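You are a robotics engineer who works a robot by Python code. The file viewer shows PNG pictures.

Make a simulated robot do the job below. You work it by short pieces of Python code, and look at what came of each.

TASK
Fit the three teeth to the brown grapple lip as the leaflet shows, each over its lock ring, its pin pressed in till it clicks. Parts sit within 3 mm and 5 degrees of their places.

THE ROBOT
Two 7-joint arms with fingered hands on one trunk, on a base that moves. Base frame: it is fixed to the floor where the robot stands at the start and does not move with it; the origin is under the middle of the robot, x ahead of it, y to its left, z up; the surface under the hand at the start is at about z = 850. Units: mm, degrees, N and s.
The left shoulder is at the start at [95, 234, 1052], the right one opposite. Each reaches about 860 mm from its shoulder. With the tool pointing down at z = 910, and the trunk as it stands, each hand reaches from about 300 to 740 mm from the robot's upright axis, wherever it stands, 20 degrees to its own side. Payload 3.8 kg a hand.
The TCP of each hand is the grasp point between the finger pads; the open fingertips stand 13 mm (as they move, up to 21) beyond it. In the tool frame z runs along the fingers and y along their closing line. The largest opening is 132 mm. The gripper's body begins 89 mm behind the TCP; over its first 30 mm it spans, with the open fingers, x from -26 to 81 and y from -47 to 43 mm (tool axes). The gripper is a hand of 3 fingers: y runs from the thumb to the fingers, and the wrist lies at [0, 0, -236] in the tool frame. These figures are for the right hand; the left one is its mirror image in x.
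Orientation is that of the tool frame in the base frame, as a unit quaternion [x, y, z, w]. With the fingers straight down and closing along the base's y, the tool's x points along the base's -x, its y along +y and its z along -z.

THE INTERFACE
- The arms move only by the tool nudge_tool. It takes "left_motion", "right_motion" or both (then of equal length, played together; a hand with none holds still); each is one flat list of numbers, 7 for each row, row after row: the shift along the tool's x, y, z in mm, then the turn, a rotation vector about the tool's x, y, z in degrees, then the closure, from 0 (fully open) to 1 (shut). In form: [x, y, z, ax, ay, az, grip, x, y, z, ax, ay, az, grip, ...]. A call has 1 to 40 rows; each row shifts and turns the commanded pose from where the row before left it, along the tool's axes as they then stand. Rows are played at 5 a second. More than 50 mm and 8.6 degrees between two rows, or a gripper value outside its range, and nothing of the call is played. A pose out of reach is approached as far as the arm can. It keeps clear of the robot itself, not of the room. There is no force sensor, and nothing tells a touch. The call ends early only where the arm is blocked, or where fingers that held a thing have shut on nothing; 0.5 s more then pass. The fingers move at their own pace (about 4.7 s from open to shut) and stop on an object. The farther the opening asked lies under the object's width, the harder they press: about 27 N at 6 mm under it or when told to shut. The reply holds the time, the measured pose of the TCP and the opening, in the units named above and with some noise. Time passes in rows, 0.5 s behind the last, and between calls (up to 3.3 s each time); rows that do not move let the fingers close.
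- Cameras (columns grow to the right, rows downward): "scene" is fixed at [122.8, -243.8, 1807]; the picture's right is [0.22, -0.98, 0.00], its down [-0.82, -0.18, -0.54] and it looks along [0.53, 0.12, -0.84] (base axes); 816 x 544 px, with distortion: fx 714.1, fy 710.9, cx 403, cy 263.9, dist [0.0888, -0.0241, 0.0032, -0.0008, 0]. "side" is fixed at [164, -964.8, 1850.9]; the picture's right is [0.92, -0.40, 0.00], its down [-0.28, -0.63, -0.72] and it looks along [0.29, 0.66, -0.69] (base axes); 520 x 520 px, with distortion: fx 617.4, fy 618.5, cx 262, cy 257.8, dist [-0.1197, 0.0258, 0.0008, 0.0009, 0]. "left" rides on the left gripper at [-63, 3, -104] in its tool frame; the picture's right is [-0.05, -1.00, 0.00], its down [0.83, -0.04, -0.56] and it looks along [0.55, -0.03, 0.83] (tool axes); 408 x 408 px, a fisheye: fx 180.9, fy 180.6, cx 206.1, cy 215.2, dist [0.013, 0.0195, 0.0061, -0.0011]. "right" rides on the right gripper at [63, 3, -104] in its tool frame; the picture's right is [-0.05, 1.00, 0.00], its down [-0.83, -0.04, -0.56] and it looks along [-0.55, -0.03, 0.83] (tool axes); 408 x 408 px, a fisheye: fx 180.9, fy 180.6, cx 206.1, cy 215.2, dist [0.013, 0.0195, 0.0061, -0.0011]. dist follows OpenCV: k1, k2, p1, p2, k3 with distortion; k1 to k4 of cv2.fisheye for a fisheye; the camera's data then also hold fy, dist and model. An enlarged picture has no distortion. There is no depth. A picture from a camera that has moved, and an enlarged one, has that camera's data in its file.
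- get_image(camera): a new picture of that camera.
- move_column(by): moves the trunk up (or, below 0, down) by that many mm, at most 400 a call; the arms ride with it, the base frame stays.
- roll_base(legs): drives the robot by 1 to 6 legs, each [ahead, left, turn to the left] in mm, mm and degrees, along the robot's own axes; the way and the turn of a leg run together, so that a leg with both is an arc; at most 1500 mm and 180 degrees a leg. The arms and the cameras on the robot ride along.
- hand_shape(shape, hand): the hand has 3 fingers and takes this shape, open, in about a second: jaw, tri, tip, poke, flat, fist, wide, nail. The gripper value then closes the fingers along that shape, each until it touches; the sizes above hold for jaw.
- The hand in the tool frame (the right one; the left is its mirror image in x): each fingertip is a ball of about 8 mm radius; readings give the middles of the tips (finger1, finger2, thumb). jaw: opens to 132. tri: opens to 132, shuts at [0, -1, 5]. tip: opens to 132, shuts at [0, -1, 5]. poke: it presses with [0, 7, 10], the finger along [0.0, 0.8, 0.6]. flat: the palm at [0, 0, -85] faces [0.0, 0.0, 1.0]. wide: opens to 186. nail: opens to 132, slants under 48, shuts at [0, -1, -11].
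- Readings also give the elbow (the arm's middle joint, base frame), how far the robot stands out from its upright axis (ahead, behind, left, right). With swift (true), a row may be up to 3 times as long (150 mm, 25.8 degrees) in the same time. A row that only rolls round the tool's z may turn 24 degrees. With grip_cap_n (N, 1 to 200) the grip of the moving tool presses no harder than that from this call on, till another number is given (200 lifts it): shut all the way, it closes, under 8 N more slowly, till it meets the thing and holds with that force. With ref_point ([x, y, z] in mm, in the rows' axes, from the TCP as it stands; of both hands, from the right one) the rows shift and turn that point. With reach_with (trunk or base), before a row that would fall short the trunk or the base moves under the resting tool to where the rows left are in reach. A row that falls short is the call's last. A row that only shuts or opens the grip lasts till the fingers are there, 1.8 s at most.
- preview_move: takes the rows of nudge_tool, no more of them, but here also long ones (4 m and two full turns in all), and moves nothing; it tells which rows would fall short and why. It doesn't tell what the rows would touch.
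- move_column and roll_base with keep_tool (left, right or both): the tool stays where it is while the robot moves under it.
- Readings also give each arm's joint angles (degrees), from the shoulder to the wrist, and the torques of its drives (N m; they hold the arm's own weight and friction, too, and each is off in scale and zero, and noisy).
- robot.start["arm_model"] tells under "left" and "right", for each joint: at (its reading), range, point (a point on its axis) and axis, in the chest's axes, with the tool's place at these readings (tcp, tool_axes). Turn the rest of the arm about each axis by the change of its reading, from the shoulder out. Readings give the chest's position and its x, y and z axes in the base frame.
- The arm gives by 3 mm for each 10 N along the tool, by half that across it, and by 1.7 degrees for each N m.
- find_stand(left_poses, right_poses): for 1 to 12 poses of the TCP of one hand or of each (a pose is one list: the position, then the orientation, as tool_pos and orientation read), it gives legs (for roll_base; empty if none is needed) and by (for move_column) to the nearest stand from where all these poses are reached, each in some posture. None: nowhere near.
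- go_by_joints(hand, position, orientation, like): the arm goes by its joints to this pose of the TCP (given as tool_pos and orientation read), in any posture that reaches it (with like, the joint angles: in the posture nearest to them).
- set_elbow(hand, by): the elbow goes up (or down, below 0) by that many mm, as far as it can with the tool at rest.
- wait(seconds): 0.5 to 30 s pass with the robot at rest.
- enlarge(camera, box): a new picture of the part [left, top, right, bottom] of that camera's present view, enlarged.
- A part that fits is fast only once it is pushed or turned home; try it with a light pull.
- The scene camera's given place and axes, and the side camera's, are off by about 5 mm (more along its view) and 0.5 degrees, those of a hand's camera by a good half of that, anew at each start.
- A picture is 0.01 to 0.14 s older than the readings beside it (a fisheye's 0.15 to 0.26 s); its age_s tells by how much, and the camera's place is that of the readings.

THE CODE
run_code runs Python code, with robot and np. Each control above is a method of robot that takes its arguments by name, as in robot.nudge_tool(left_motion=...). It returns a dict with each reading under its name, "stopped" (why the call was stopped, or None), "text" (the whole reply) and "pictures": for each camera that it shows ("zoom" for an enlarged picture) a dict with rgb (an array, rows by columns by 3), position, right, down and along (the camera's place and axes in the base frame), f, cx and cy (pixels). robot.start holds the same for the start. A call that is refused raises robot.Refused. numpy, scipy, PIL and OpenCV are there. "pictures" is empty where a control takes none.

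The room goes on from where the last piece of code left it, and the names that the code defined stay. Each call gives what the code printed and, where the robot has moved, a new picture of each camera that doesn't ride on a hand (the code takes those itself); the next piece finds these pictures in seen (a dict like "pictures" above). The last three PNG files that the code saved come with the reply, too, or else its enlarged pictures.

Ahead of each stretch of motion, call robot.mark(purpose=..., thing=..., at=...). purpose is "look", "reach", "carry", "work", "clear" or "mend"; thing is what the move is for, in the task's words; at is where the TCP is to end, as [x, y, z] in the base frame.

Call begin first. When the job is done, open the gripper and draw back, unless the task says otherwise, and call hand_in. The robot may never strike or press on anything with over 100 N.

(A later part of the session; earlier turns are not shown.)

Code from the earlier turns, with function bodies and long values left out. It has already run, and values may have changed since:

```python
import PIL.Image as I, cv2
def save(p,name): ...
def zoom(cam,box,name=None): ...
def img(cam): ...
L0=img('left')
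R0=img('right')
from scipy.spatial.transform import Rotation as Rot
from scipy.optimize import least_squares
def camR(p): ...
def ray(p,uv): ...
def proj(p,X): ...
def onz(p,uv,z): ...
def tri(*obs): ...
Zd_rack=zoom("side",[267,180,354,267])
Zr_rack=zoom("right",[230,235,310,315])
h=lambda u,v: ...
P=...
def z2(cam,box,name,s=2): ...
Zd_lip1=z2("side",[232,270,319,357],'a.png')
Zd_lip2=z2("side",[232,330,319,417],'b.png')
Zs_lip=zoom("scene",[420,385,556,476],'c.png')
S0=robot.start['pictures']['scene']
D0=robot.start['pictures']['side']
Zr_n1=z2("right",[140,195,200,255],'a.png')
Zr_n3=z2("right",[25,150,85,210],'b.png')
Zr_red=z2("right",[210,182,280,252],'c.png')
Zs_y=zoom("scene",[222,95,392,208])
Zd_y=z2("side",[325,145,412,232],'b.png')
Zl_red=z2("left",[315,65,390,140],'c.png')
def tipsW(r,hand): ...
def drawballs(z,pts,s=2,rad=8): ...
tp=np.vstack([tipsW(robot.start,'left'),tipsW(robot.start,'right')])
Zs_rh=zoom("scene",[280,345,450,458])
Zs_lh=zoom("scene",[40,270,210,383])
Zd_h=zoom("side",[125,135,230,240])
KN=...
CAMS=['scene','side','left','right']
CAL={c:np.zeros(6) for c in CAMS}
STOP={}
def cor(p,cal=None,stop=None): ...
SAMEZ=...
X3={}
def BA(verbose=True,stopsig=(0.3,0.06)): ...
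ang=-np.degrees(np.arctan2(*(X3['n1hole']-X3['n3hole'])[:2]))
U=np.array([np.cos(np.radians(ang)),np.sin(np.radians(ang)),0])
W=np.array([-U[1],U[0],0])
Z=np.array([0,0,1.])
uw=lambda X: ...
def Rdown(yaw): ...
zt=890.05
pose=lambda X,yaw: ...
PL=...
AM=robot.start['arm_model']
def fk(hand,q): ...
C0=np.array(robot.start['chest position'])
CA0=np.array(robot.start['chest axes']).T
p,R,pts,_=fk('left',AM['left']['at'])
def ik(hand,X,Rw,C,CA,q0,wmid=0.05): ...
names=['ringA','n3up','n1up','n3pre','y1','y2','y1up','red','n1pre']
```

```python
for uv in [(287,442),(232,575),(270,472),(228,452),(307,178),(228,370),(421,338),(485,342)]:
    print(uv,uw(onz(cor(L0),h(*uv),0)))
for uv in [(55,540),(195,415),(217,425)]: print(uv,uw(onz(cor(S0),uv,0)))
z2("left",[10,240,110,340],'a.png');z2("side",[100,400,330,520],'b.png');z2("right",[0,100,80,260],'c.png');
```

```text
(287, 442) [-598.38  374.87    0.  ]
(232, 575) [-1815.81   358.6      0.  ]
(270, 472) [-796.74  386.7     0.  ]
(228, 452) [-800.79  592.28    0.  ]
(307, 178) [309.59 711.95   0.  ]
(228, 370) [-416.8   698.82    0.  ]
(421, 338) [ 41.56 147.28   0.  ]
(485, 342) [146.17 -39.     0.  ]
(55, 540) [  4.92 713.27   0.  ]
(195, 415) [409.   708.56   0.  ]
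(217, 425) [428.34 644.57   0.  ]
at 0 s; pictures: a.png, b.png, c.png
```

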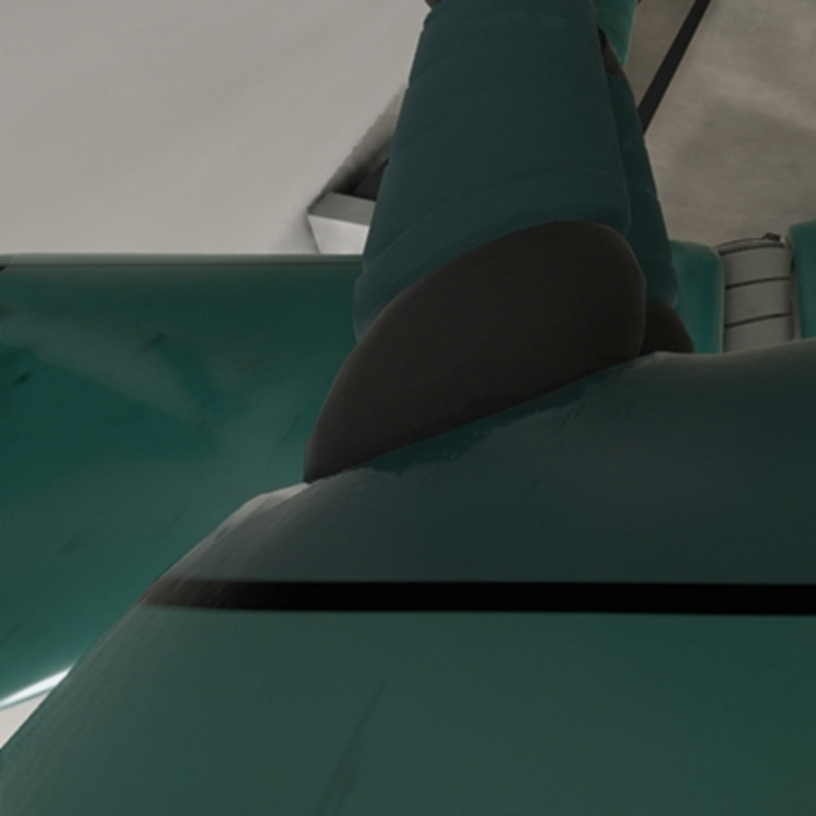

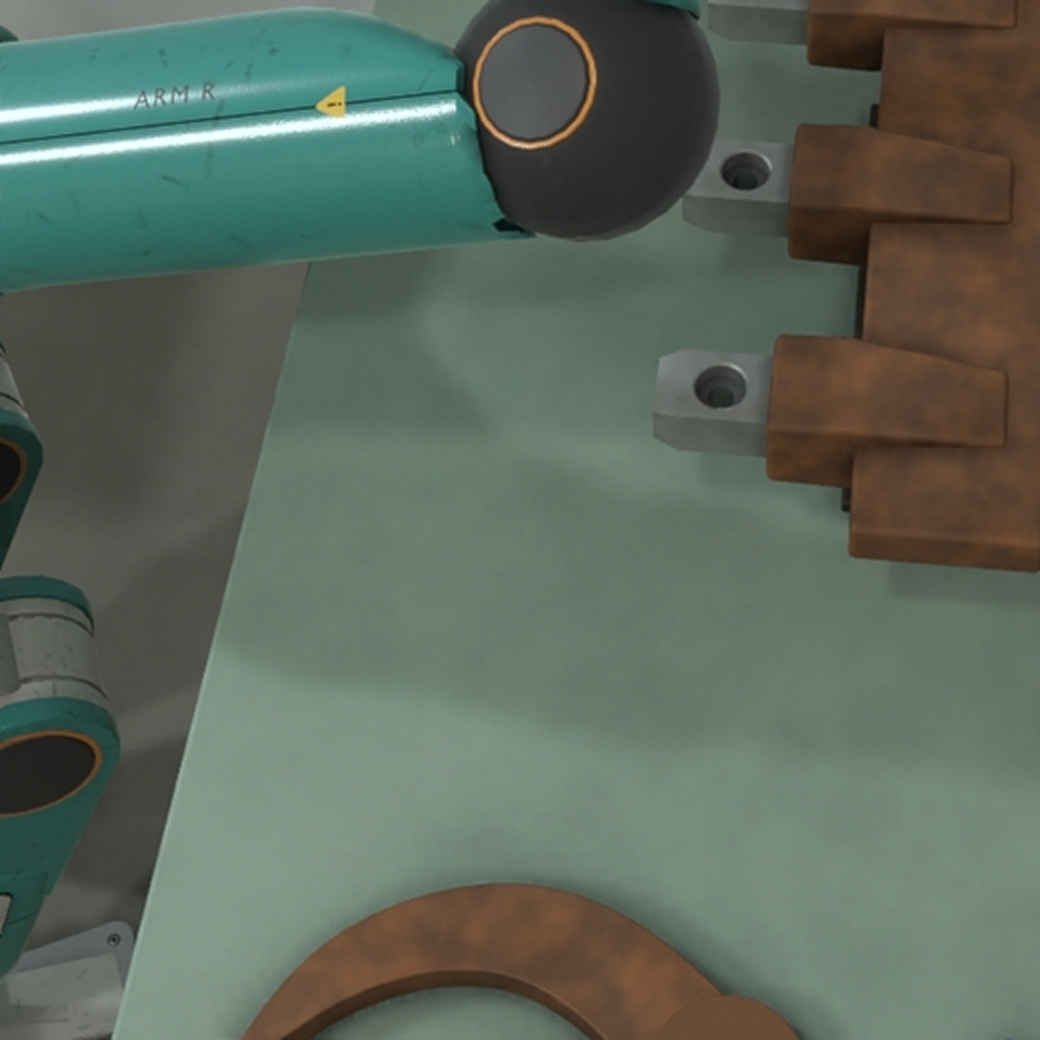

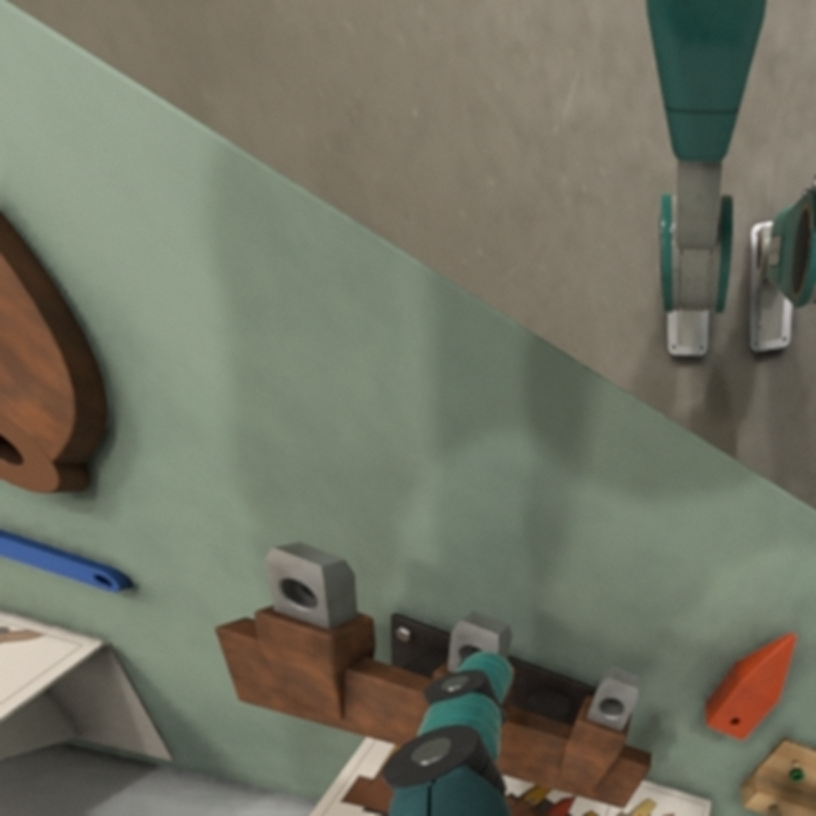

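```python
robot.mark(purpose="reach",thing="first lock ring",at=[float(v) for v in X3['ringC']+[0,0,40]])
r=robot.move_column(by=100); print(r['text'])
C1=np.array(r['chest position']);CA1=np.array(r['chest axes']).T
for (bu,bw,hd) in [(105,110,-50),(130,120,-50),(150,130,-52)]:
    Rz=Rot.from_euler('z',hd,degrees=True).as_matrix();C=bu*U+bw*W+Rz@C1;CA=Rz@CA1
    print('stand',bu,bw,hd)
    for n,ps in zip(names,PL):
        q,e,el=ik('left',np.array(ps[:3]),Rot.from_quat(ps[3:]).as_matrix(),C,CA,np.array(AM['left']['at']))
        print('  ',n,q.round(0),round(e,1),uw(el).round(0))
```

```text
t: 1.9
left_tool_pos: [442.9, 149.4, 1130.5]
left_orientation: [0.0, 1.0, -0.001, -0.002]
left_finger_gap: 132.0
left_shape: jaw
left_fingertips: [[-12.0, 73.8, 4.7], [12.7, 73.9, 4.4], [-0.4, -75.3, 3.6]]
left_joint angles: [106.8, 57.9, -49.2, 99.7, -73.3, 115.1, -18.5]
left_joint torques: [14.63, 4.97, 5.1, -0.61, 0.04, -0.04, 0.0]
left_elbow: [330.7, 391.8, 1233.5]
right_tool_pos: [417.5, -143.8, 1143.6]
right_orientation: [0.0, 1.0, -0.001, -0.003]
right_finger_gap: 131.8
right_shape: jaw
right_fingertips: [[11.5, 73.9, 5.1], [-12.1, 74.2, 4.9], [0.1, -75.3, 3.4]]
right_joint angles: [108.7, 58.8, -48.6, 103.7, 110.8, -115.3, -13.5]
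right_joint torques: [14.25, 5.04, 5.17, 0.24, 0.15, 0.02, 0.07]
right_elbow: [326.9, -394.3, 1243.2]
trunk travel left (down, up): [-445.0, 37.0]
robot x, y, heading: [1.1, -1.0, 0.1]
stands out: [531.0, 280.0, 466.0, 467.0]
chest position: [12.6, -0.3, 1148.8]
chest axes: [[0.9591, 0.0, -0.2831], [0.0, 1.0, 0.0], [0.2831, 0.0, 0.9591]]
stand 105 110 -50
   ringA [ 80. 110. -91. 110. -81.  59. -53.] 0.0 [ 390.  587. 1237.]
   n3up [124.  22. -89.  64. -68.  85.  -3.] 0.0 [ 506.  146. 1258.]
   n1up [115.  62. -82. 112. -73.  85.   4.] 0.0 [ 545.  369. 1261.]
   n3pre [112.  19. -79.  82. -84.  85.  17.] 0.0 [ 519.  143. 1187.]
   y1 [  51.   88.  -43.   52.  -83.   82. -153.] 0.0 [ 451.  560. 1145.]
   y2 [ 78.  80. -70.  58. -81.  80. -62.] 0.0 [ 505.  500. 1157.]
   y1up [  83.   97.  -75.   52.  -74.   89. -154.] 0.0 [ 450.  552. 1215.]
   red [ 71.  77. -59. 131. -97.  86.   1.] 0.0 [ 506.  498. 1134.]
   n1pre [100.  56. -75. 128. -87.  85.  26.] 0.0 [ 563.  351. 1187.]
stand 130 120 -50
   ringA [ 83. 112. -95. 116. -84.  58. -49.] 0.0 [ 403.  602. 1243.]
   n3up [125.  20. -88.  66. -68.  85.   0.] 0.0 [ 526.  148. 1258.]
   n1up [116.  60. -81. 115. -73.  85.   9.] 0.0 [ 572.  369. 1261.]
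   n3pre [113.  16. -80.  82. -83.  84.  20.] 0.0 [ 535.  139. 1192.]
   y1 [  41.   94.  -38.   64.  -80.   79. -147.] 0.0 [ 451.  589. 1160.]
   y2 [ 76.  85. -70.  69. -81.  78. -56.] 0.0 [ 514.  530. 1166.]
   y1up [  75.  103.  -67.   64.  -73.   87. -149.] 0.0 [ 447.  581. 1224.]
   red [ 73.  75. -61. 135. -97.  86.   7.] 0.0 [ 537.  498. 1133.]
   n1pre [102.  52. -75. 130. -87.  85.  31.] 0.0 [ 590.  340. 1187.]
stand 150 130 -52
   ringA [ 37. 118. -54. 122. -80.  50. -47.] 0.0 [ 426.  595. 1276.]
   n3up [124.  21. -87.  69. -69.  85.   5.] 0.0 [ 550.  149. 1259.]
   n1up [115.  61. -80. 118. -73.  85.  15.] 0.0 [ 600.  366. 1261.]
   n3pre [113.  16. -79.  84. -84.  85.  24.] 0.0 [ 555.  133. 1189.]
   y1 [  23.  101.  -27.   73.  -73.   73. -144.] 0.0 [ 457.  605. 1189.]
   y2 [ 75.  91. -73.  78. -78.  74. -51.] 0.0 [ 526.  551. 1185.]
   y1up [  91.  111.  -88.   74.  -69.   82. -146.] 0.0 [ 448.  596. 1246.]
   red [ 73.  76. -61. 139. -98.  86.  13.] 0.0 [ 569.  496. 1133.]
   n1pre [102.  50. -75. 133. -88.  85.  37.] 0.0 [ 617.  325. 1187.]
at 2 s; pictures: scene, side
```

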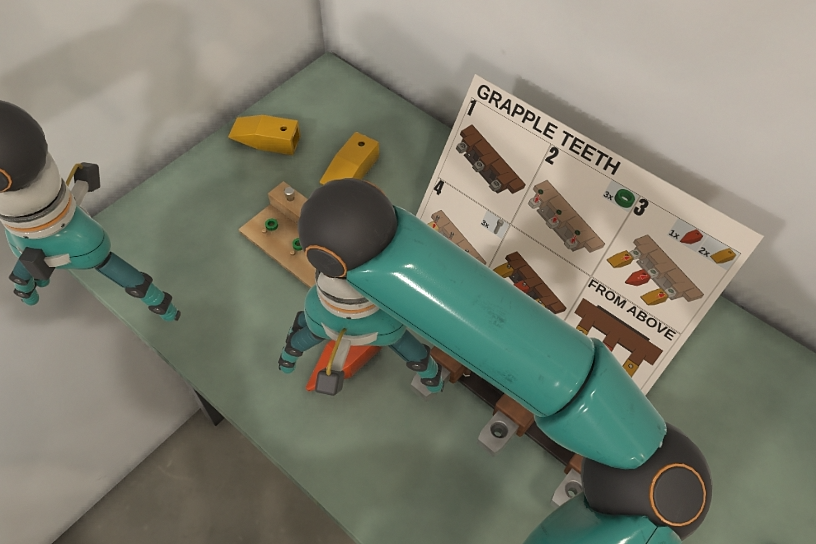

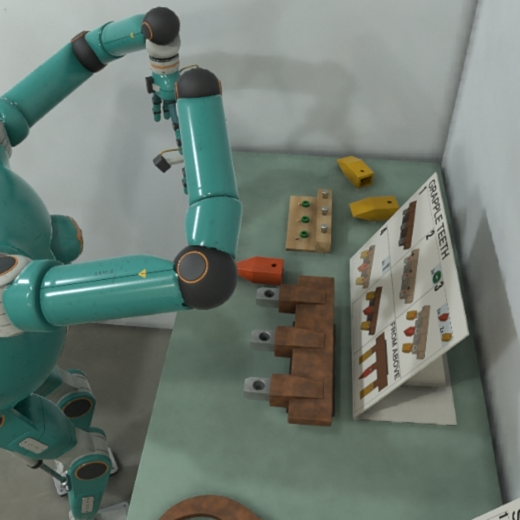

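```python
hd=-52.;Dw=120*U+115*W
d=Rot.from_euler('z',-hd/2,degrees=True).apply(Dw)/np.sinc(np.radians(hd)/2/np.pi);print(Dw,d)
r=robot.roll_base(legs=[[float(d[0]),float(d[1]),hd]]);print(r['text'])
```

```text
[160.79  42.09   0.  ] [130.5  112.12   0.  ]
t: 4.8
left_tool_pos: [544.8, -226.9, 1133.1]
left_orientation: [0.449, 0.894, -0.001, 0.0]
left_finger_gap: 132.0
left_shape: jaw
left_fingertips: [[-12.0, 73.8, 4.7], [12.7, 73.9, 4.4], [-0.4, -75.3, 3.6]]
left_joint angles: [106.9, 58.0, -49.1, 99.9, -73.3, 115.1, -18.3]
left_joint torques: [13.81, 4.92, 4.98, -0.79, -0.07, -0.19, -0.03]
left_elbow: [672.5, 8.4, 1237.0]
right_tool_pos: [295.5, -380.3, 1145.1]
right_orientation: [0.45, 0.893, 0.0, -0.001]
right_finger_gap: 131.8
right_shape: jaw
right_fingertips: [[11.5, 73.9, 5.1], [-12.1, 74.2, 4.9], [0.1, -75.3, 3.4]]
right_joint angles: [108.8, 58.9, -48.5, 103.8, 110.8, -115.3, -13.4]
right_joint torques: [14.49, 4.08, 4.88, -0.24, 0.02, 0.05, 0.05]
right_elbow: [40.5, -457.3, 1245.4]
trunk travel left (down, up): [-444.0, 37.0]
robot x, y, heading: [163.7, 41.5, -53.2]
stands out: [528.0, 280.0, 466.0, 467.0]
chest position: [169.6, 28.6, 1147.5]
chest axes: [[0.5727, -0.7699, -0.2815], [0.8024, 0.5968, 0.0], [0.168, -0.2259, 0.9595]]
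at 5 s; pictures: scene, side
```

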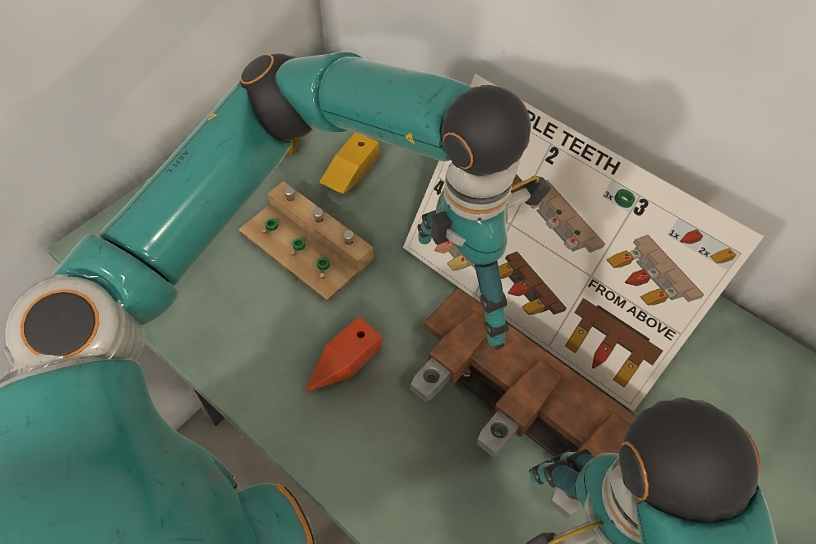

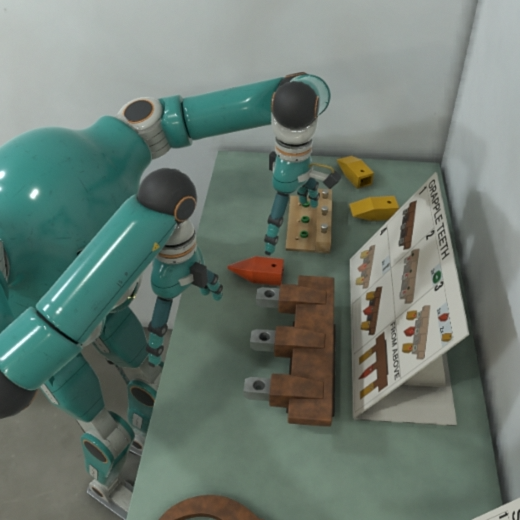

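```python
ST={'r':r,'stop':1}
FULL={'scene':S0,'side':D0}
def tag(p,cam): p['cam']=cam;p['stop']=ST['stop'];p['reading']=ST['r'];return p
def full(cam):
    if cam in('left','right'):
        if cam not in FULL or FULL[cam]['stop']!=ST['stop']: FULL[cam]=tag(img(cam),cam)
    return FULL[cam]
def look(cam,X,px=None):
    f=full(cam);u,v=proj(cor(f),X)[0];H,Wd=f['rgb'].shape[:2]
    if px is None: px={'scene':91,'side':87,'left':68,'right':68}[cam]
    w=px*Wd/H
    l=int(np.clip(round(u-w/2),0,Wd-w));t=int(np.clip(round(v-px/2),0,H-px))
    return tag(zoom(cam,[l,t,int(l+w),int(t+px)]),cam)
def circ(c,r,R=np.eye(3),n=72):
    t=np.linspace(0,2*np.pi,n+1);return np.array(c)+r*np.c_[np.cos(t),np.sin(t),0*t]@R.T
def ball(z,X,rad=8):
    d=X-cor(z)['position'];d/=np.linalg.norm(d);a=np.cross(d,[0,0,1.]);a/=np.linalg.norm(a);b=np.cross(d,a)
    return circ(X,rad,np.c_[a,b,d])
def over(z,curves=(),s=2,col=(255,0,0),tips=False):
    im=cv2.resize(z['rgb'],None,fx=s,fy=s,interpolation=cv2.INTER_CUBIC).copy();c=cor(z);curves=list(curves)
    if tips: curves+=[ball(z,X) for X in tipsW(z['reading'],'left')]
    for C in curves:
        uv=(proj(c,C)+0.5)*s-0.5
        if np.abs(uv).max()<2e4: cv2.polylines(im,[np.round(uv*16).astype(np.int32)],False,col,1,cv2.LINE_AA,4)
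    return im
def put(name,*ims):
    H=max(i.shape[0] for i in ims);I.fromarray(np.hstack([np.pad(i,((0,H-i.shape[0]),(0,0),(0,0))) for i in ims])).save(name)
V1={k:look('left',X3[k]) for k in('n1hole','n2hole','n3hole','redhole','ringC','pinC')}
RAD={'n1hole':11.5,'n2hole':11.5,'n3hole':11.5,'redhole':6.5,'y1hole':6.5,'y2hole':6.5,'ringA':9.5,'ringB':9.5,'ringC':9.5,'pinA':7,'pinB':7,'pinC':7}
allc=lambda:[circ(X3[k],v) for k,v in RAD.items()]
put('a.png',over(V1['n1hole'],allc()),over(V1['n2hole'],allc()))
put('b.png',over(V1['n3hole'],allc()),over(V1['redhole'],allc()))
tl=tipsW(r,'left');V1['s']=look('scene',tl.mean(0),160);V1['d']=look('side',tl.mean(0))
put('c.png',over(V1['s'],tips=True)[:,400:1250],over(V1['d'],tips=True))
```

```text
at 5 s; pictures: a.png, b.png, c.png
```

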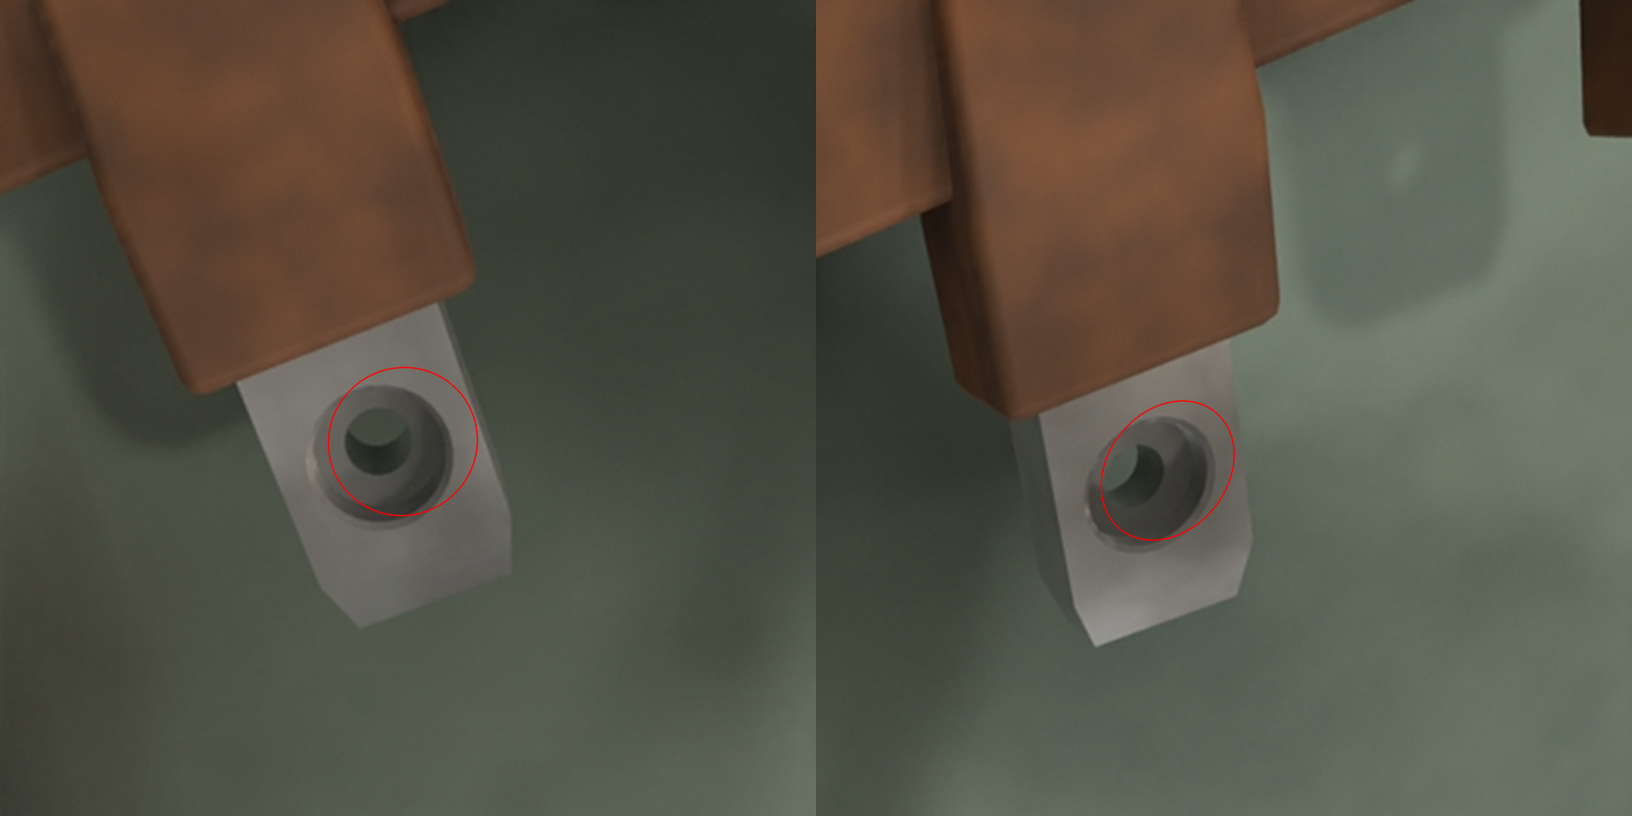

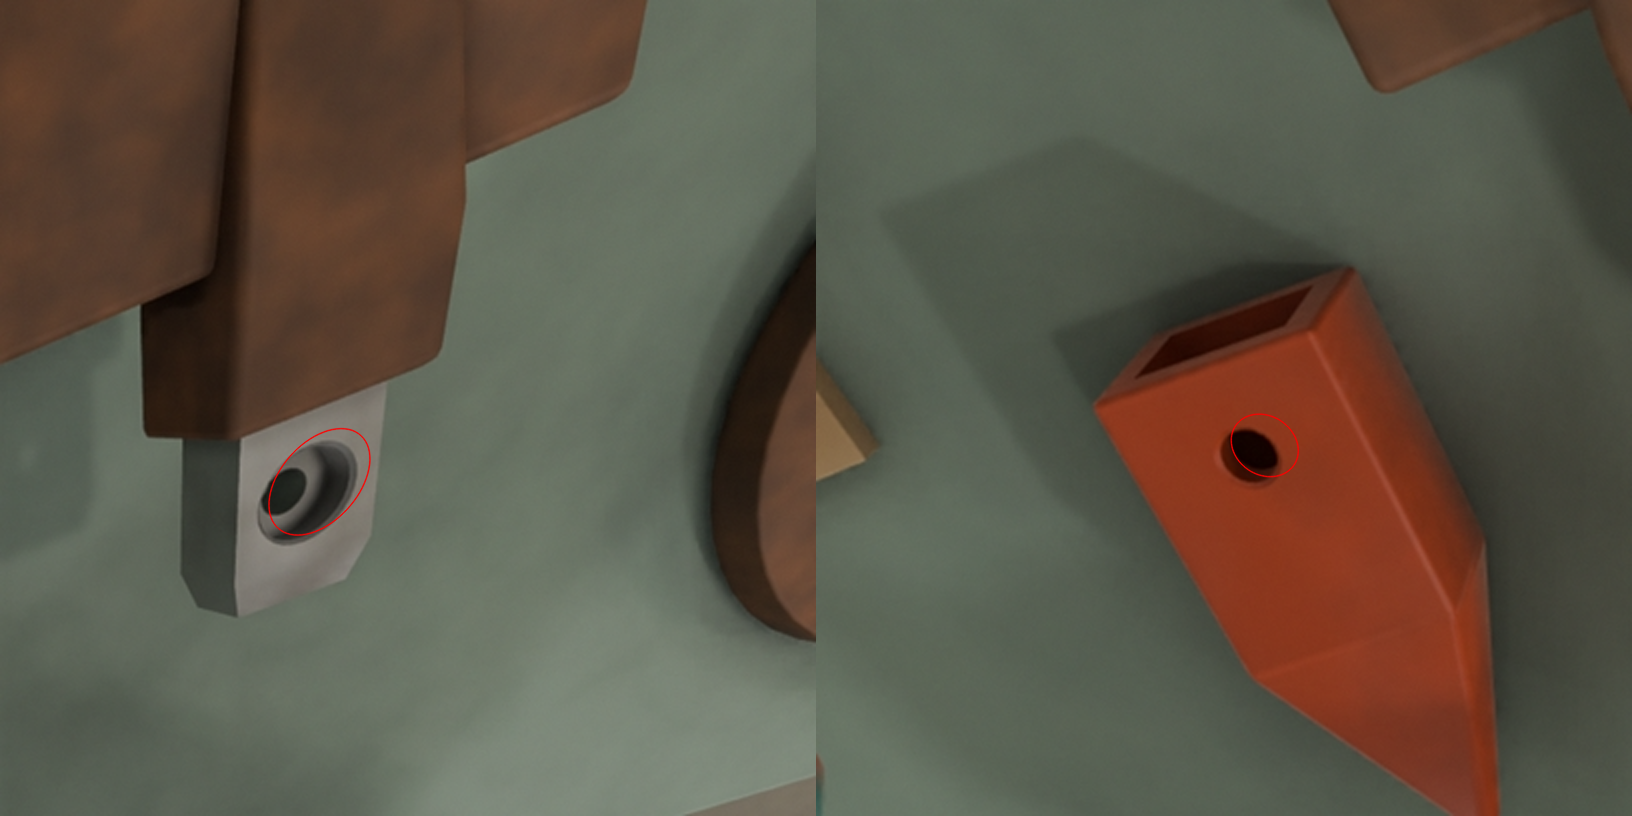

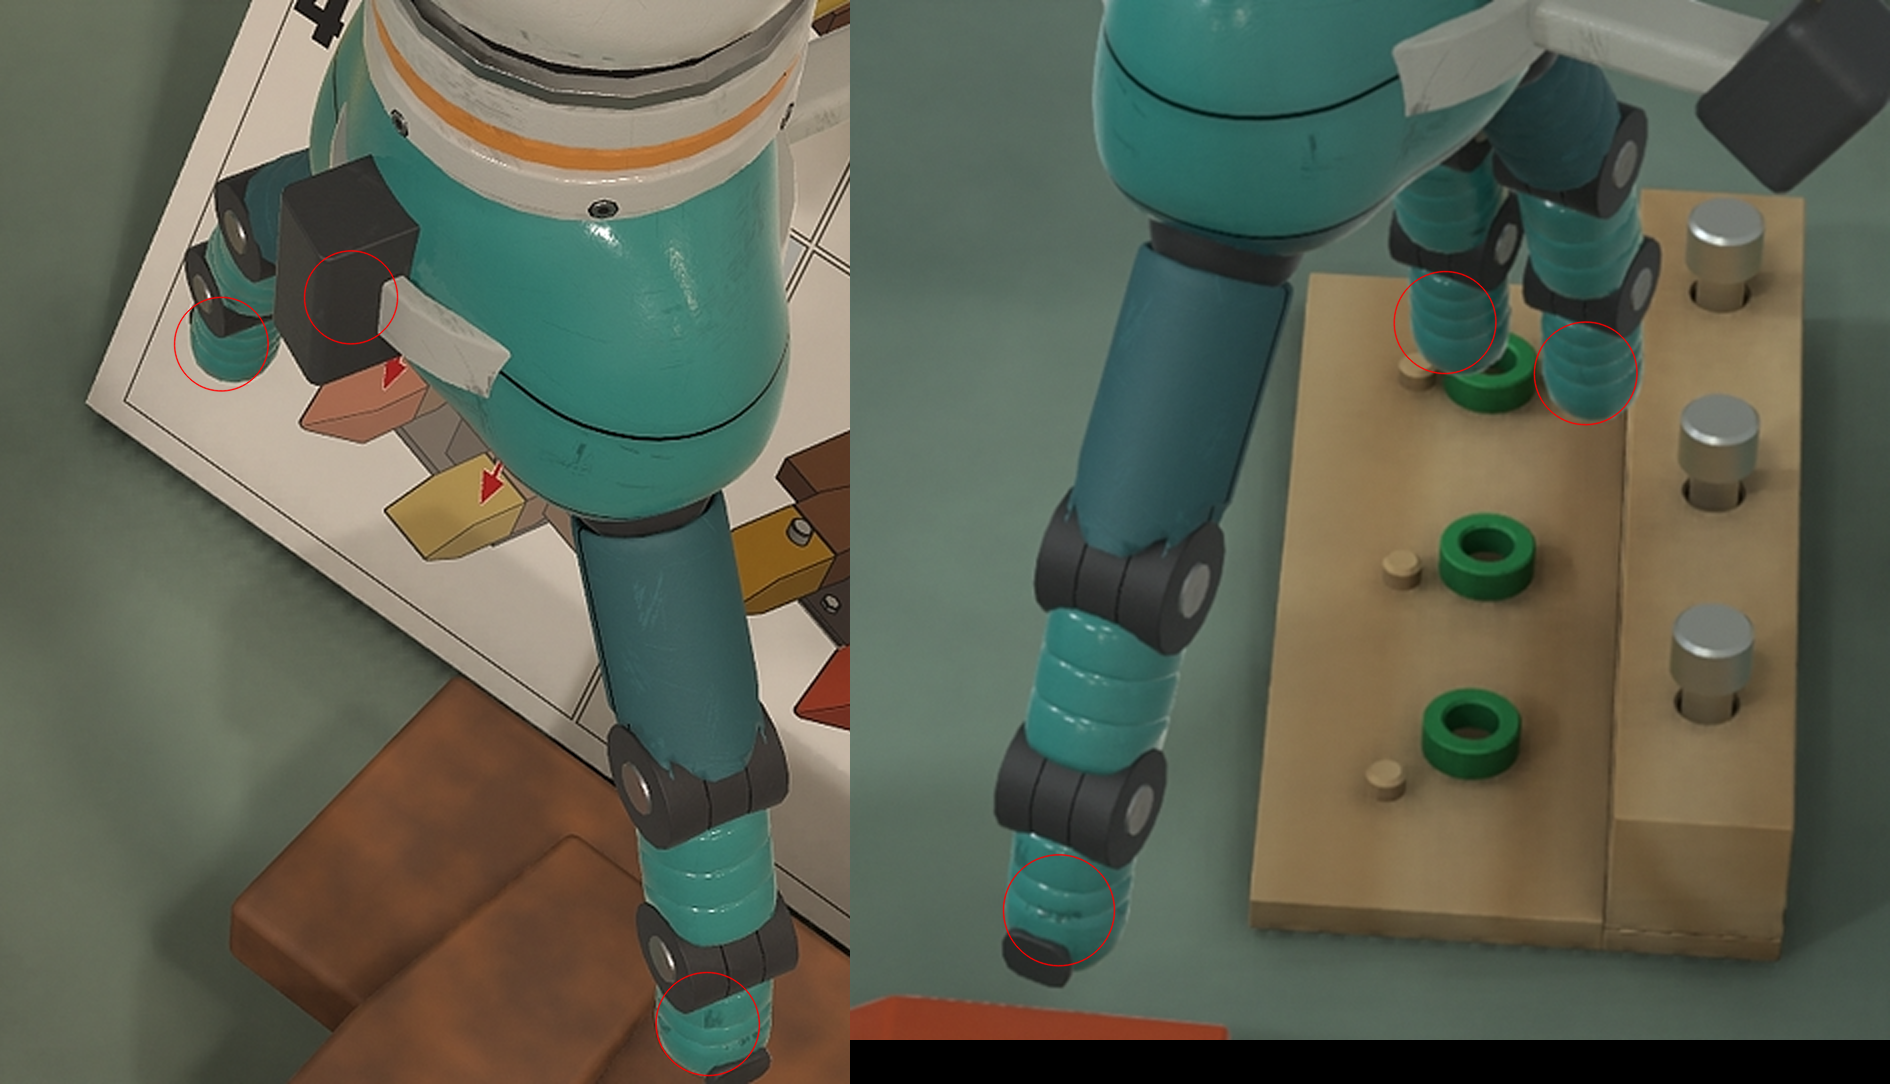

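```python
def mount(p,r):
    R=Rot.from_quat(r['left_orientation']).as_matrix();return R.T@(p['position']-r['left_tool_pos']),camR(p)@R
with np.printoptions(precision=4):
    print(mount(L0,robot.start));print(mount(full('left'),r));print(r['left_orientation'],r['left_tool_pos'])
    for i in range(3): g=robot.get_image(camera='left');print(g['pictures']['left']['position'],g['pictures']['left']['along'],list(g.keys()))
V1['t']=look('left',tl[2]);V1['f']=look('left',tl[:2].mean(0))
put('a.png',over(V1['f'],tips=True),over(V1['t'],tips=True))
put('b.png',over(V1['ringC'],allc()),over(V1['pinC'],allc()))
V1['sn']=look('scene',(X3['n1hole']+X3['redhole'])/2,100)
put('c.png',over(V1['sn'],allc()))
```

```text
(array([ -63. ,    2.8, -105.4]), array([[-0.0518, -0.9987, -0.0005],
       [ 0.8305, -0.0428, -0.5554],
       [ 0.5547, -0.0292,  0.8316]]))
(array([ -63.5982,    4.3996, -104.951 ]), array([[-0.0506, -0.9987,  0.001 ],
       [ 0.8295, -0.0426, -0.5568],
       [ 0.5562, -0.0274,  0.8306]]))
[0.449, 0.894, -0.001, 0.0] [544.8, -226.9, 1133.1]
[ 586.4 -275.1 1238.1] [-0.3548  0.4283 -0.8311] ['stopped', 'text', 'taken', 'pictures']
[ 586.4 -275.1 1238.1] [-0.3548  0.4283 -0.8311] ['stopped', 'text', 'taken', 'pictures']
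[ 586.4 -275.1 1238.1] [-0.3548  0.4283 -0.8311] ['stopped', 'text', 'taken', 'pictures']
at 5 s; pictures: a.png, b.png, c.png
```

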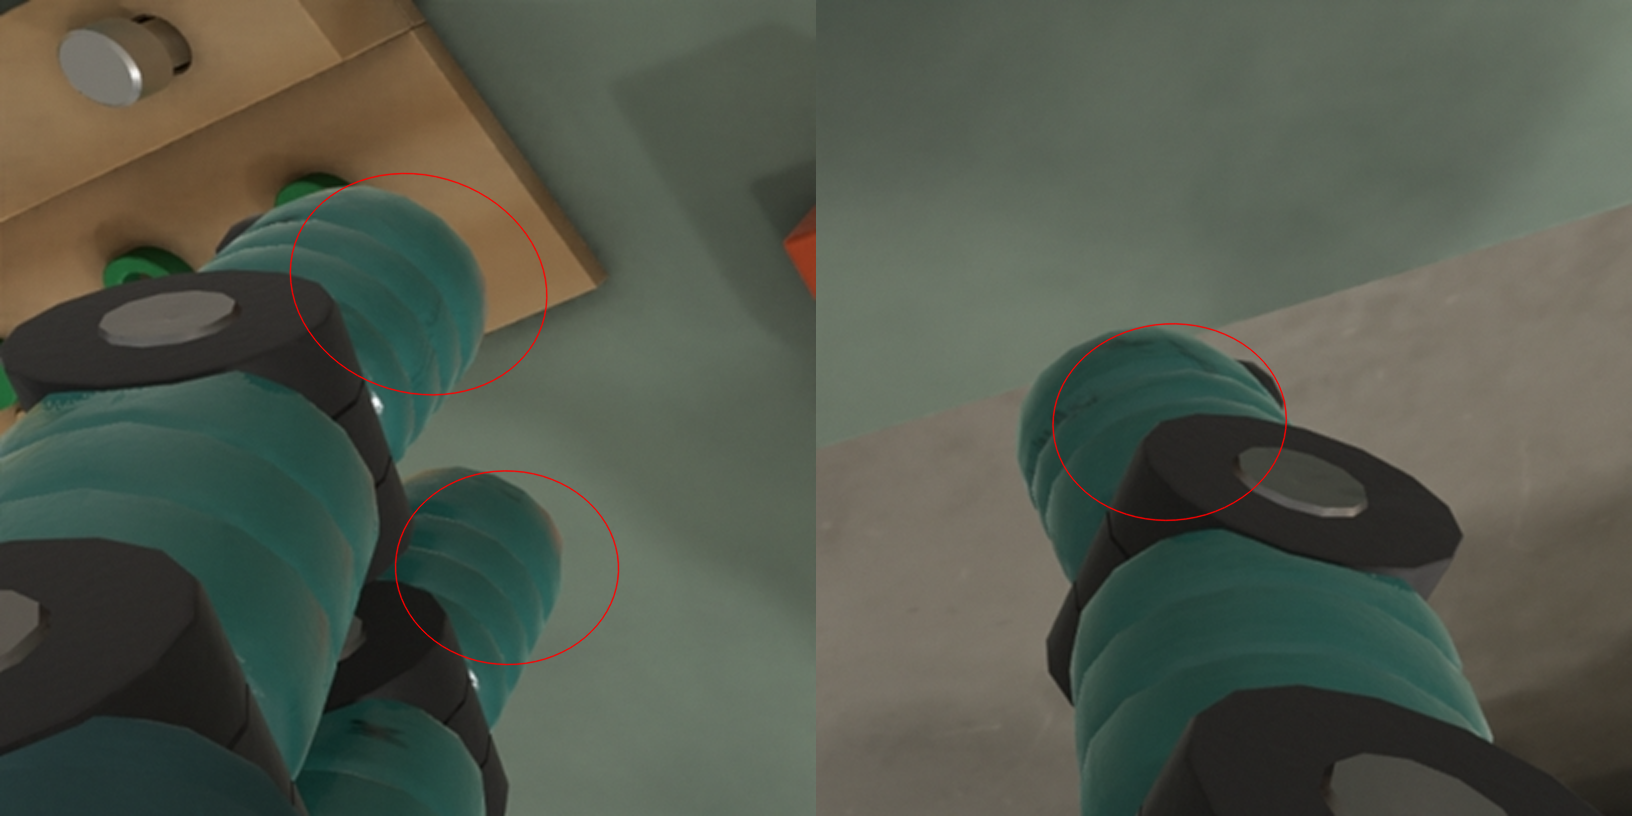

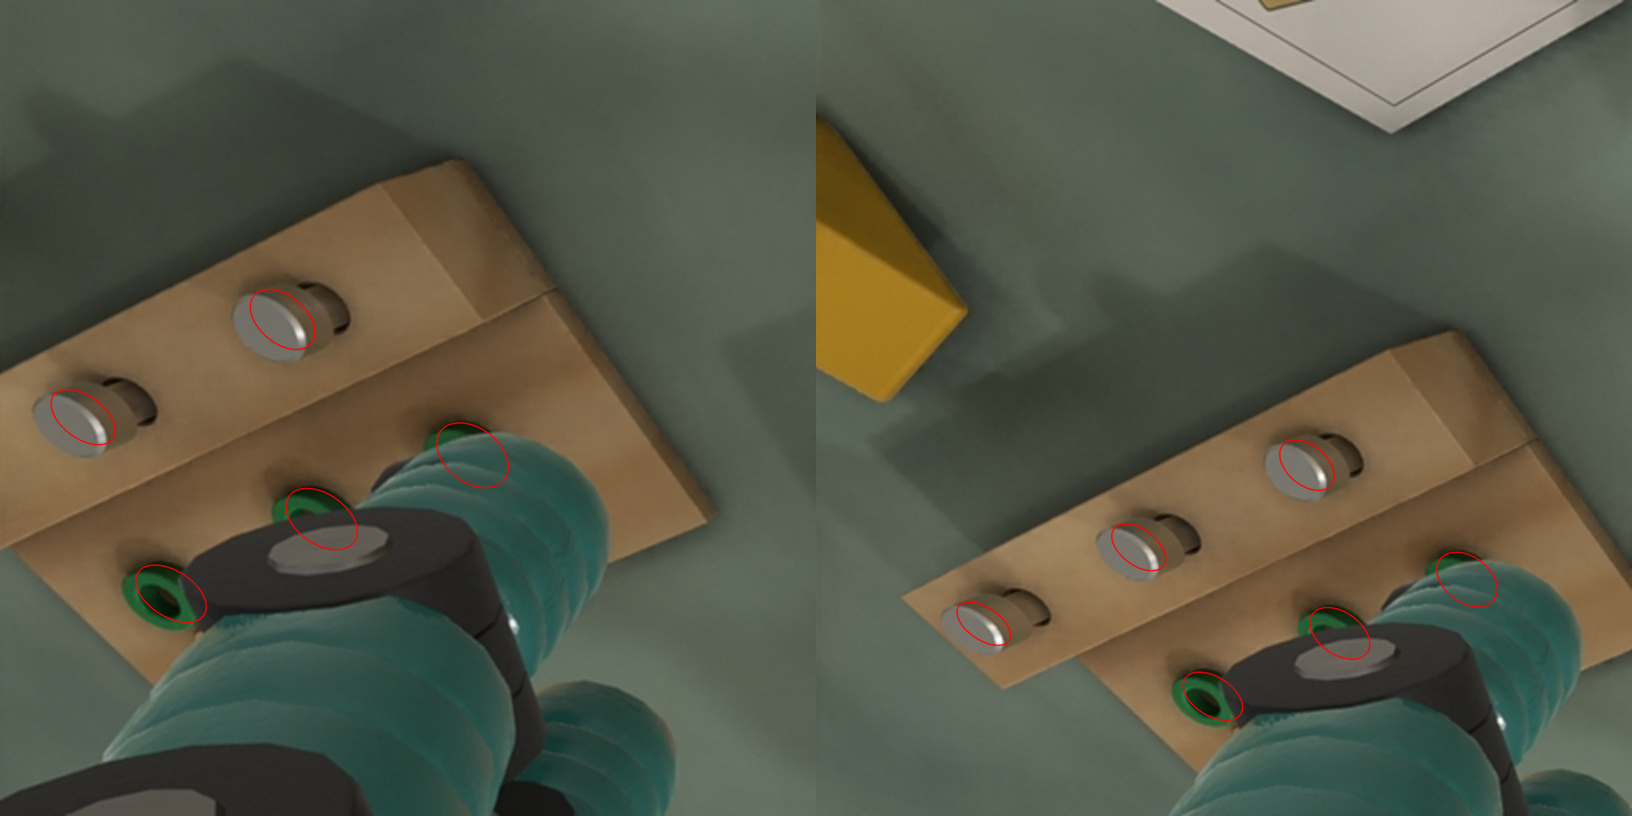

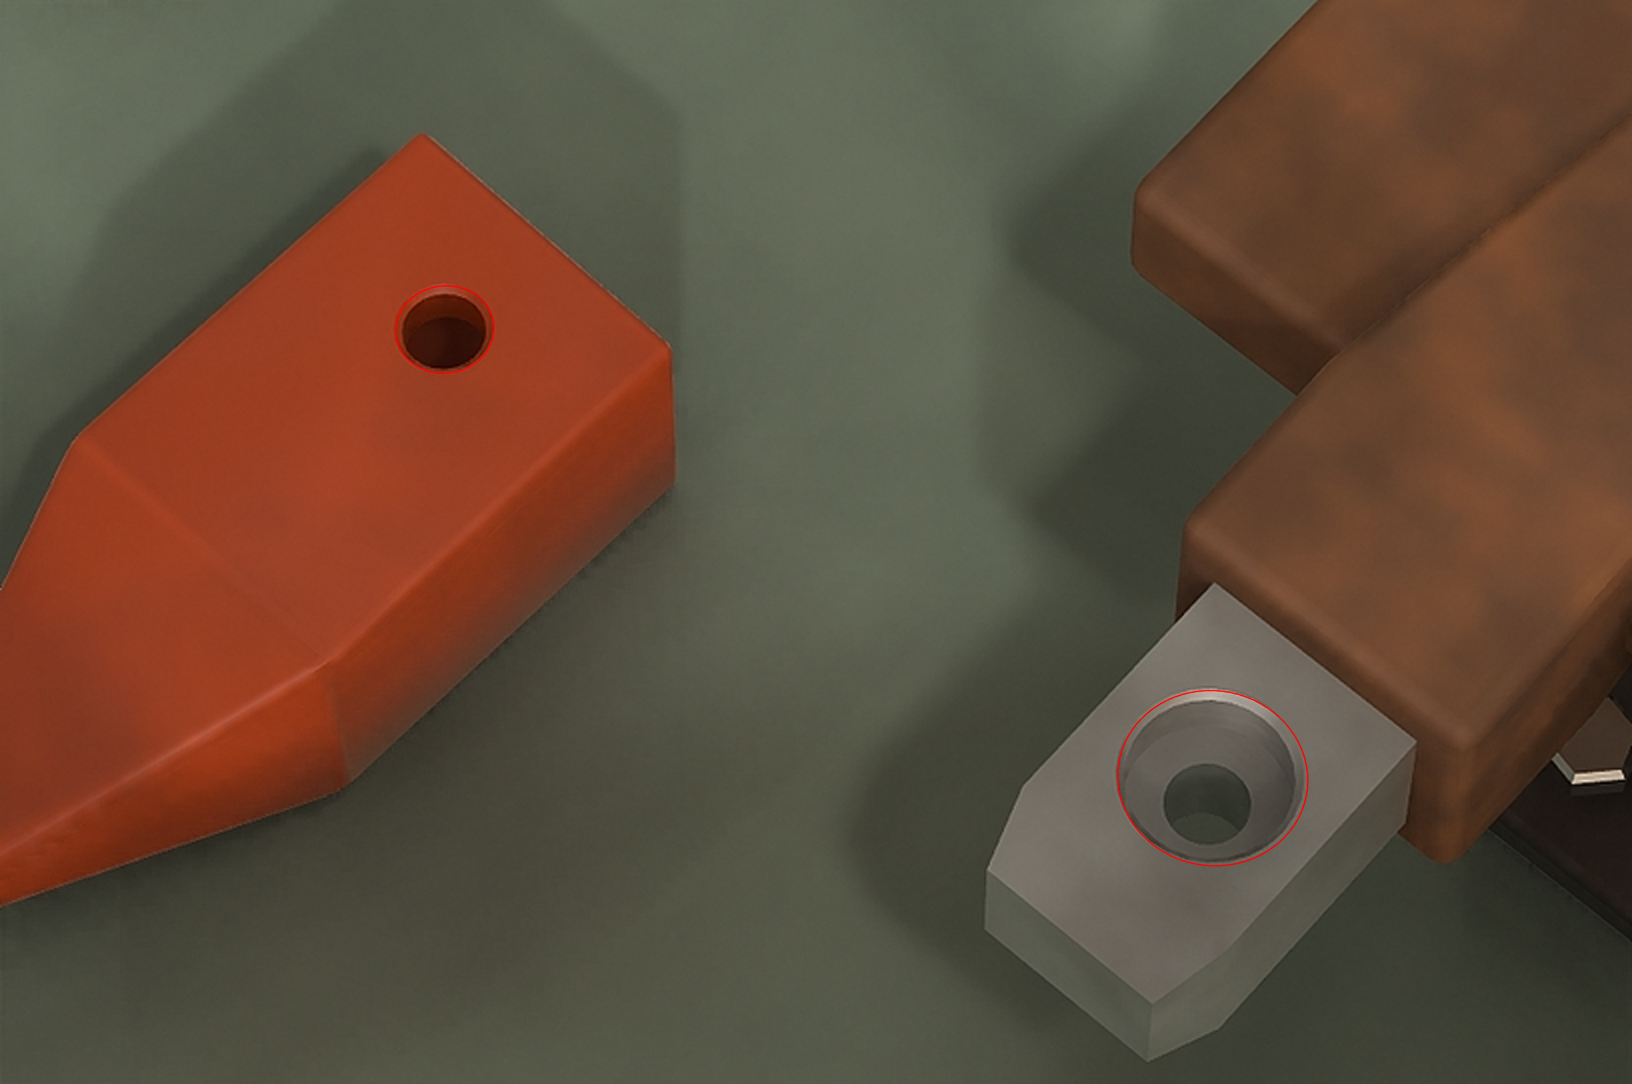

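```python
hr=lambda u,v:h(u-816,v)
P['n1hole']+=[(V1['n1hole'],h(380.5,456.5)),(V1['sn'],h(1210.5,775.5))]
P['n2hole']+=[(V1['n2hole'],hr(1149.5,484))]
P['n3hole']+=[(V1['n3hole'],h(307,492.5))]
P['redhole']+=[(V1['redhole'],hr(1249,459)),(V1['sn'],h(444.5,328.5))]
P['n1FR']+=[(V1['n1hole'],h(512,572)),(V1['sn'],h(1152,1004))]
P['n1FL']+=[(V1['n1hole'],h(361,628)),(V1['sn'],h(987,869))]
P['n1FRb']+=[(V1['sn'],h(1148,1062))]
P['n2FR']+=[(V1['n2hole'],hr(1237,594))]
P['n2FL']=[(V1['n2hole'],hr(1095,647)),(Zs_lip,(348,322))]
P['n3FR']+=[(V1['n3hole'],h(346,579))];P['n3FL']+=[(V1['n3hole'],h(238,617))]
P['n1BL']=[(V1['sn'],h(1214,582)),(Zr_n1,h(465,632))];P['n1BR']=[(V1['sn'],h(1416,740)),(Zr_n1,h(208,545))]
P['pinC']+=[(V1['ringC'],h(266,327))];P['pinB']+=[(V1['ringC'],h(65,425))];P['pinA']+=[(V1['pinC'],hr(969,628))]
P['c6']+=[(V1['ringC'],h(708,520))];P['c4']+=[(V1['ringC'],h(484,320))];P['c5']+=[(V1['ringC'],h(380,183))]
P['c1']+=[(V1['pinC'],hr(901,597))];P['c2']+=[(V1['pinC'],hr(1003,689))]
MP=np.array([-63.2,3.3,-104.4]);MR=(mount(L0,robot.start)[1]+mount(full('left'),r)[1])/2;u_,_,v_=np.linalg.svd(MR);MR=u_@v_
def toolpic(z):
    q={k:v for k,v in z.items() if k!='_R'};q['position']=MP.copy();q['right'],q['down'],q['along']=MR;q['stop']='tool';return q
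ft=np.array(r['left_fingertips'])
KN+=[(toolpic(V1['f']),h(357,296),ft[0]),(toolpic(V1['f']),h(449,565),ft[1]),(toolpic(V1['t']),h(319,425),ft[2])]*3
KN+=[(V1['s'],h(400+235,336),tl[1]),(V1['s'],h(400+716,1022),tl[2]),(V1['d'],h(1460-850,326),tl[1]),(V1['d'],h(1593-850,371),tl[0]),(V1['d'],h(1066-850,915),tl[2])]*2
BA(stopsig=(0.7,0.08))
```

```text
scene [ 1.14  2.21  8.58 -0.53 -0.52 -0.05]
side [-1.86  1.67 -3.34  0.22 -0.26 -0.07]
left [1.32 0.62 7.22 0.1  0.1  0.09]
right [ 0.98 -0.32  0.72 -0.07 -0.25  0.06]
('left', 0) [-0.14  0.13  0.28  0.02  0.02  0.  ]
('left', 1) [ 0.21 -0.26  0.38 -0.02 -0.01  0.02]
('right', 0) [ 0.08 -0.02  0.03 -0.   -0.02  0.  ]
pinA [797.35  79.08 906.59] sd [0.94 0.94 0.78] res [0.08 0.25 0.57]
pinB [765.79  22.3  906.6 ] sd [0.86 0.84 0.77] res [0.07 0.3  0.35 0.49]
pinC [734.13 -34.44 906.6 ] sd [0.79 0.74 0.77] res [0.01 0.12 0.07 0.33]
ringA [756.06 101.6  866.71] sd [0.95 1.01 0.88] res [0.04 0.12]
ringB [728.    47.52 866.71] sd [0.88 0.9  0.88] res [0.1  0.13 0.67]
ringC [700.59   0.07 866.73] sd [0.82 0.81 0.88] res [0.15 0.31 0.79]
pegA [743.12 110.16 862.69] sd [1.01 1.06 1.08] res [0.05 0.1 ]
pegB [711.2   52.94 863.09] sd [0.9  0.92 0.99] res [0.07 0.12 0.45]
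c1 [829.24 101.07 886.93] sd [1.05 1.05 0.83] res [0.13 0.31 0.42]
c2 [798.8  117.67 886.93] sd [0.98 1.03 0.83] res [0.03 0.06 0.21]
c3 [737.89 151.99 858.71] sd [0.95 1.06 0.9 ] res [0.05 0.09]
c4 [702.09 -56.57 886.91] sd [0.78 0.77 0.83] res [0.24 0.71 0.17]
c5 [732.36 -72.93 886.92] sd [0.84 0.78 0.83] res [0.11 0.52 0.34]
c6 [641.08 -22.68 858.72] sd [0.73 0.77 0.89] res [0.14 0.04 0.27 0.35]
c6b [641.39 -22.49 851.72] sd [0.79 0.83 0.97] res [0.12 0.33 0.62]
y1hole [939.19 134.44 891.48] sd [1.31 1.25 0.79] res [0.15 0.25]
y2hole [934.09  -4.43 891.51] sd [1.27 1.07 0.78] res [0.15 0.21 0.59]
y1cavTL [923.4  115.15 883.42] sd [1.36 1.28 1.12] res [0. 0.]
y1cavTR [956.03 114.99 883.56] sd [1.44 1.32 1.14] res [0.11 0.15]
y1cavBL [923.68 115.37 858.1 ] sd [1.41 1.33 1.19] res [0.3  0.43]
y1cavBR [956.35 115.37 858.52] sd [1.49 1.38 1.2 ] res [0.28 0.4 ]
redhole [578.21 -92.22 891.48] sd [0.53 0.56 0.76] res [0.12 0.38 0.2  0.21 0.1 ]
n1hole [ 515.89 -204.84  938.4 ] sd [0.45 0.45 0.66] res [0.15 0.05 0.18 0.1 ]
n3hole [ 408.94 -396.81  938.49] sd [0.59 0.6  0.69] res [0.29 0.12 0.26]
n2hole [ 462.41 -300.75  938.45] sd [0.49 0.49 0.68] res [0.01 0.14 0.23]
n1FR [ 487.01 -203.52  935.37] sd [0.44 0.44 0.68] res [0.12 0.19 0.08 0.15]
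n1FL [ 499.54 -180.81  935.61] sd [0.44 0.44 0.68] res [0.06 0.1  0.05 0.07]
n1FRb [ 487.12 -203.34  917.45] sd [0.48 0.46 0.74] res [0.1  0.25 0.2 ]
n3FR [ 379.95 -395.63  935.56] sd [0.61 0.61 0.81] res [0.21 0.03 0.36]
n3FL [ 392.73 -372.78  935.58] sd [0.58 0.58 0.79] res [0.05 0.   0.08]
n3FRb [ 380.   -395.57  917.81] sd [0.63 0.65 0.88] res [0.16 0.04]
n2FR [ 433.43 -299.74  935.33] sd [0.5  0.49 0.74] res [0.04 0.05 0.15]
n2FRb [ 433.64 -299.48  917.5 ] sd [0.55 0.52 0.84] res [0.02 0.04]
lf1 [ 889.58 -187.68 1119.25] sd [2.44 1.28 2.24] res [0.28 0.6 ]
lf2 [ 694.04 -553.72 1113.14] sd [1.57 1.16 1.88] res [0.84 1.28]
lf3 [ 757.49 -115.56  862.81] sd [2.37 1.6  3.28] res [0.7  1.52]
lf4 [ 560.5  -483.67  859.12] sd [1.56 1.26 2.7 ] res [0.53 0.87]
n2FL [ 446.09 -276.74  935.72] sd [0.5  0.48 0.82] res [0.15 0.05]
n1BL [ 541.15 -200.31  938.64] sd [0.63 0.48 0.93] res [0.05 0.05]
n1BR [ 525.34 -228.17  939.33] sd [0.59 0.49 0.9 ] res [0.04 0.04]
known [0.69 1.5  1.04 1.61 0.79 0.91 1.44 0.82 0.83 0.58 0.31 0.83 0.58 0.31 0.83 0.58 0.31 1.26 0.22 0.98 0.7  0.13 1.26 0.22 0.98 0.7  0.13]
at 5 s; pictures: none, as the robot has not moved
```

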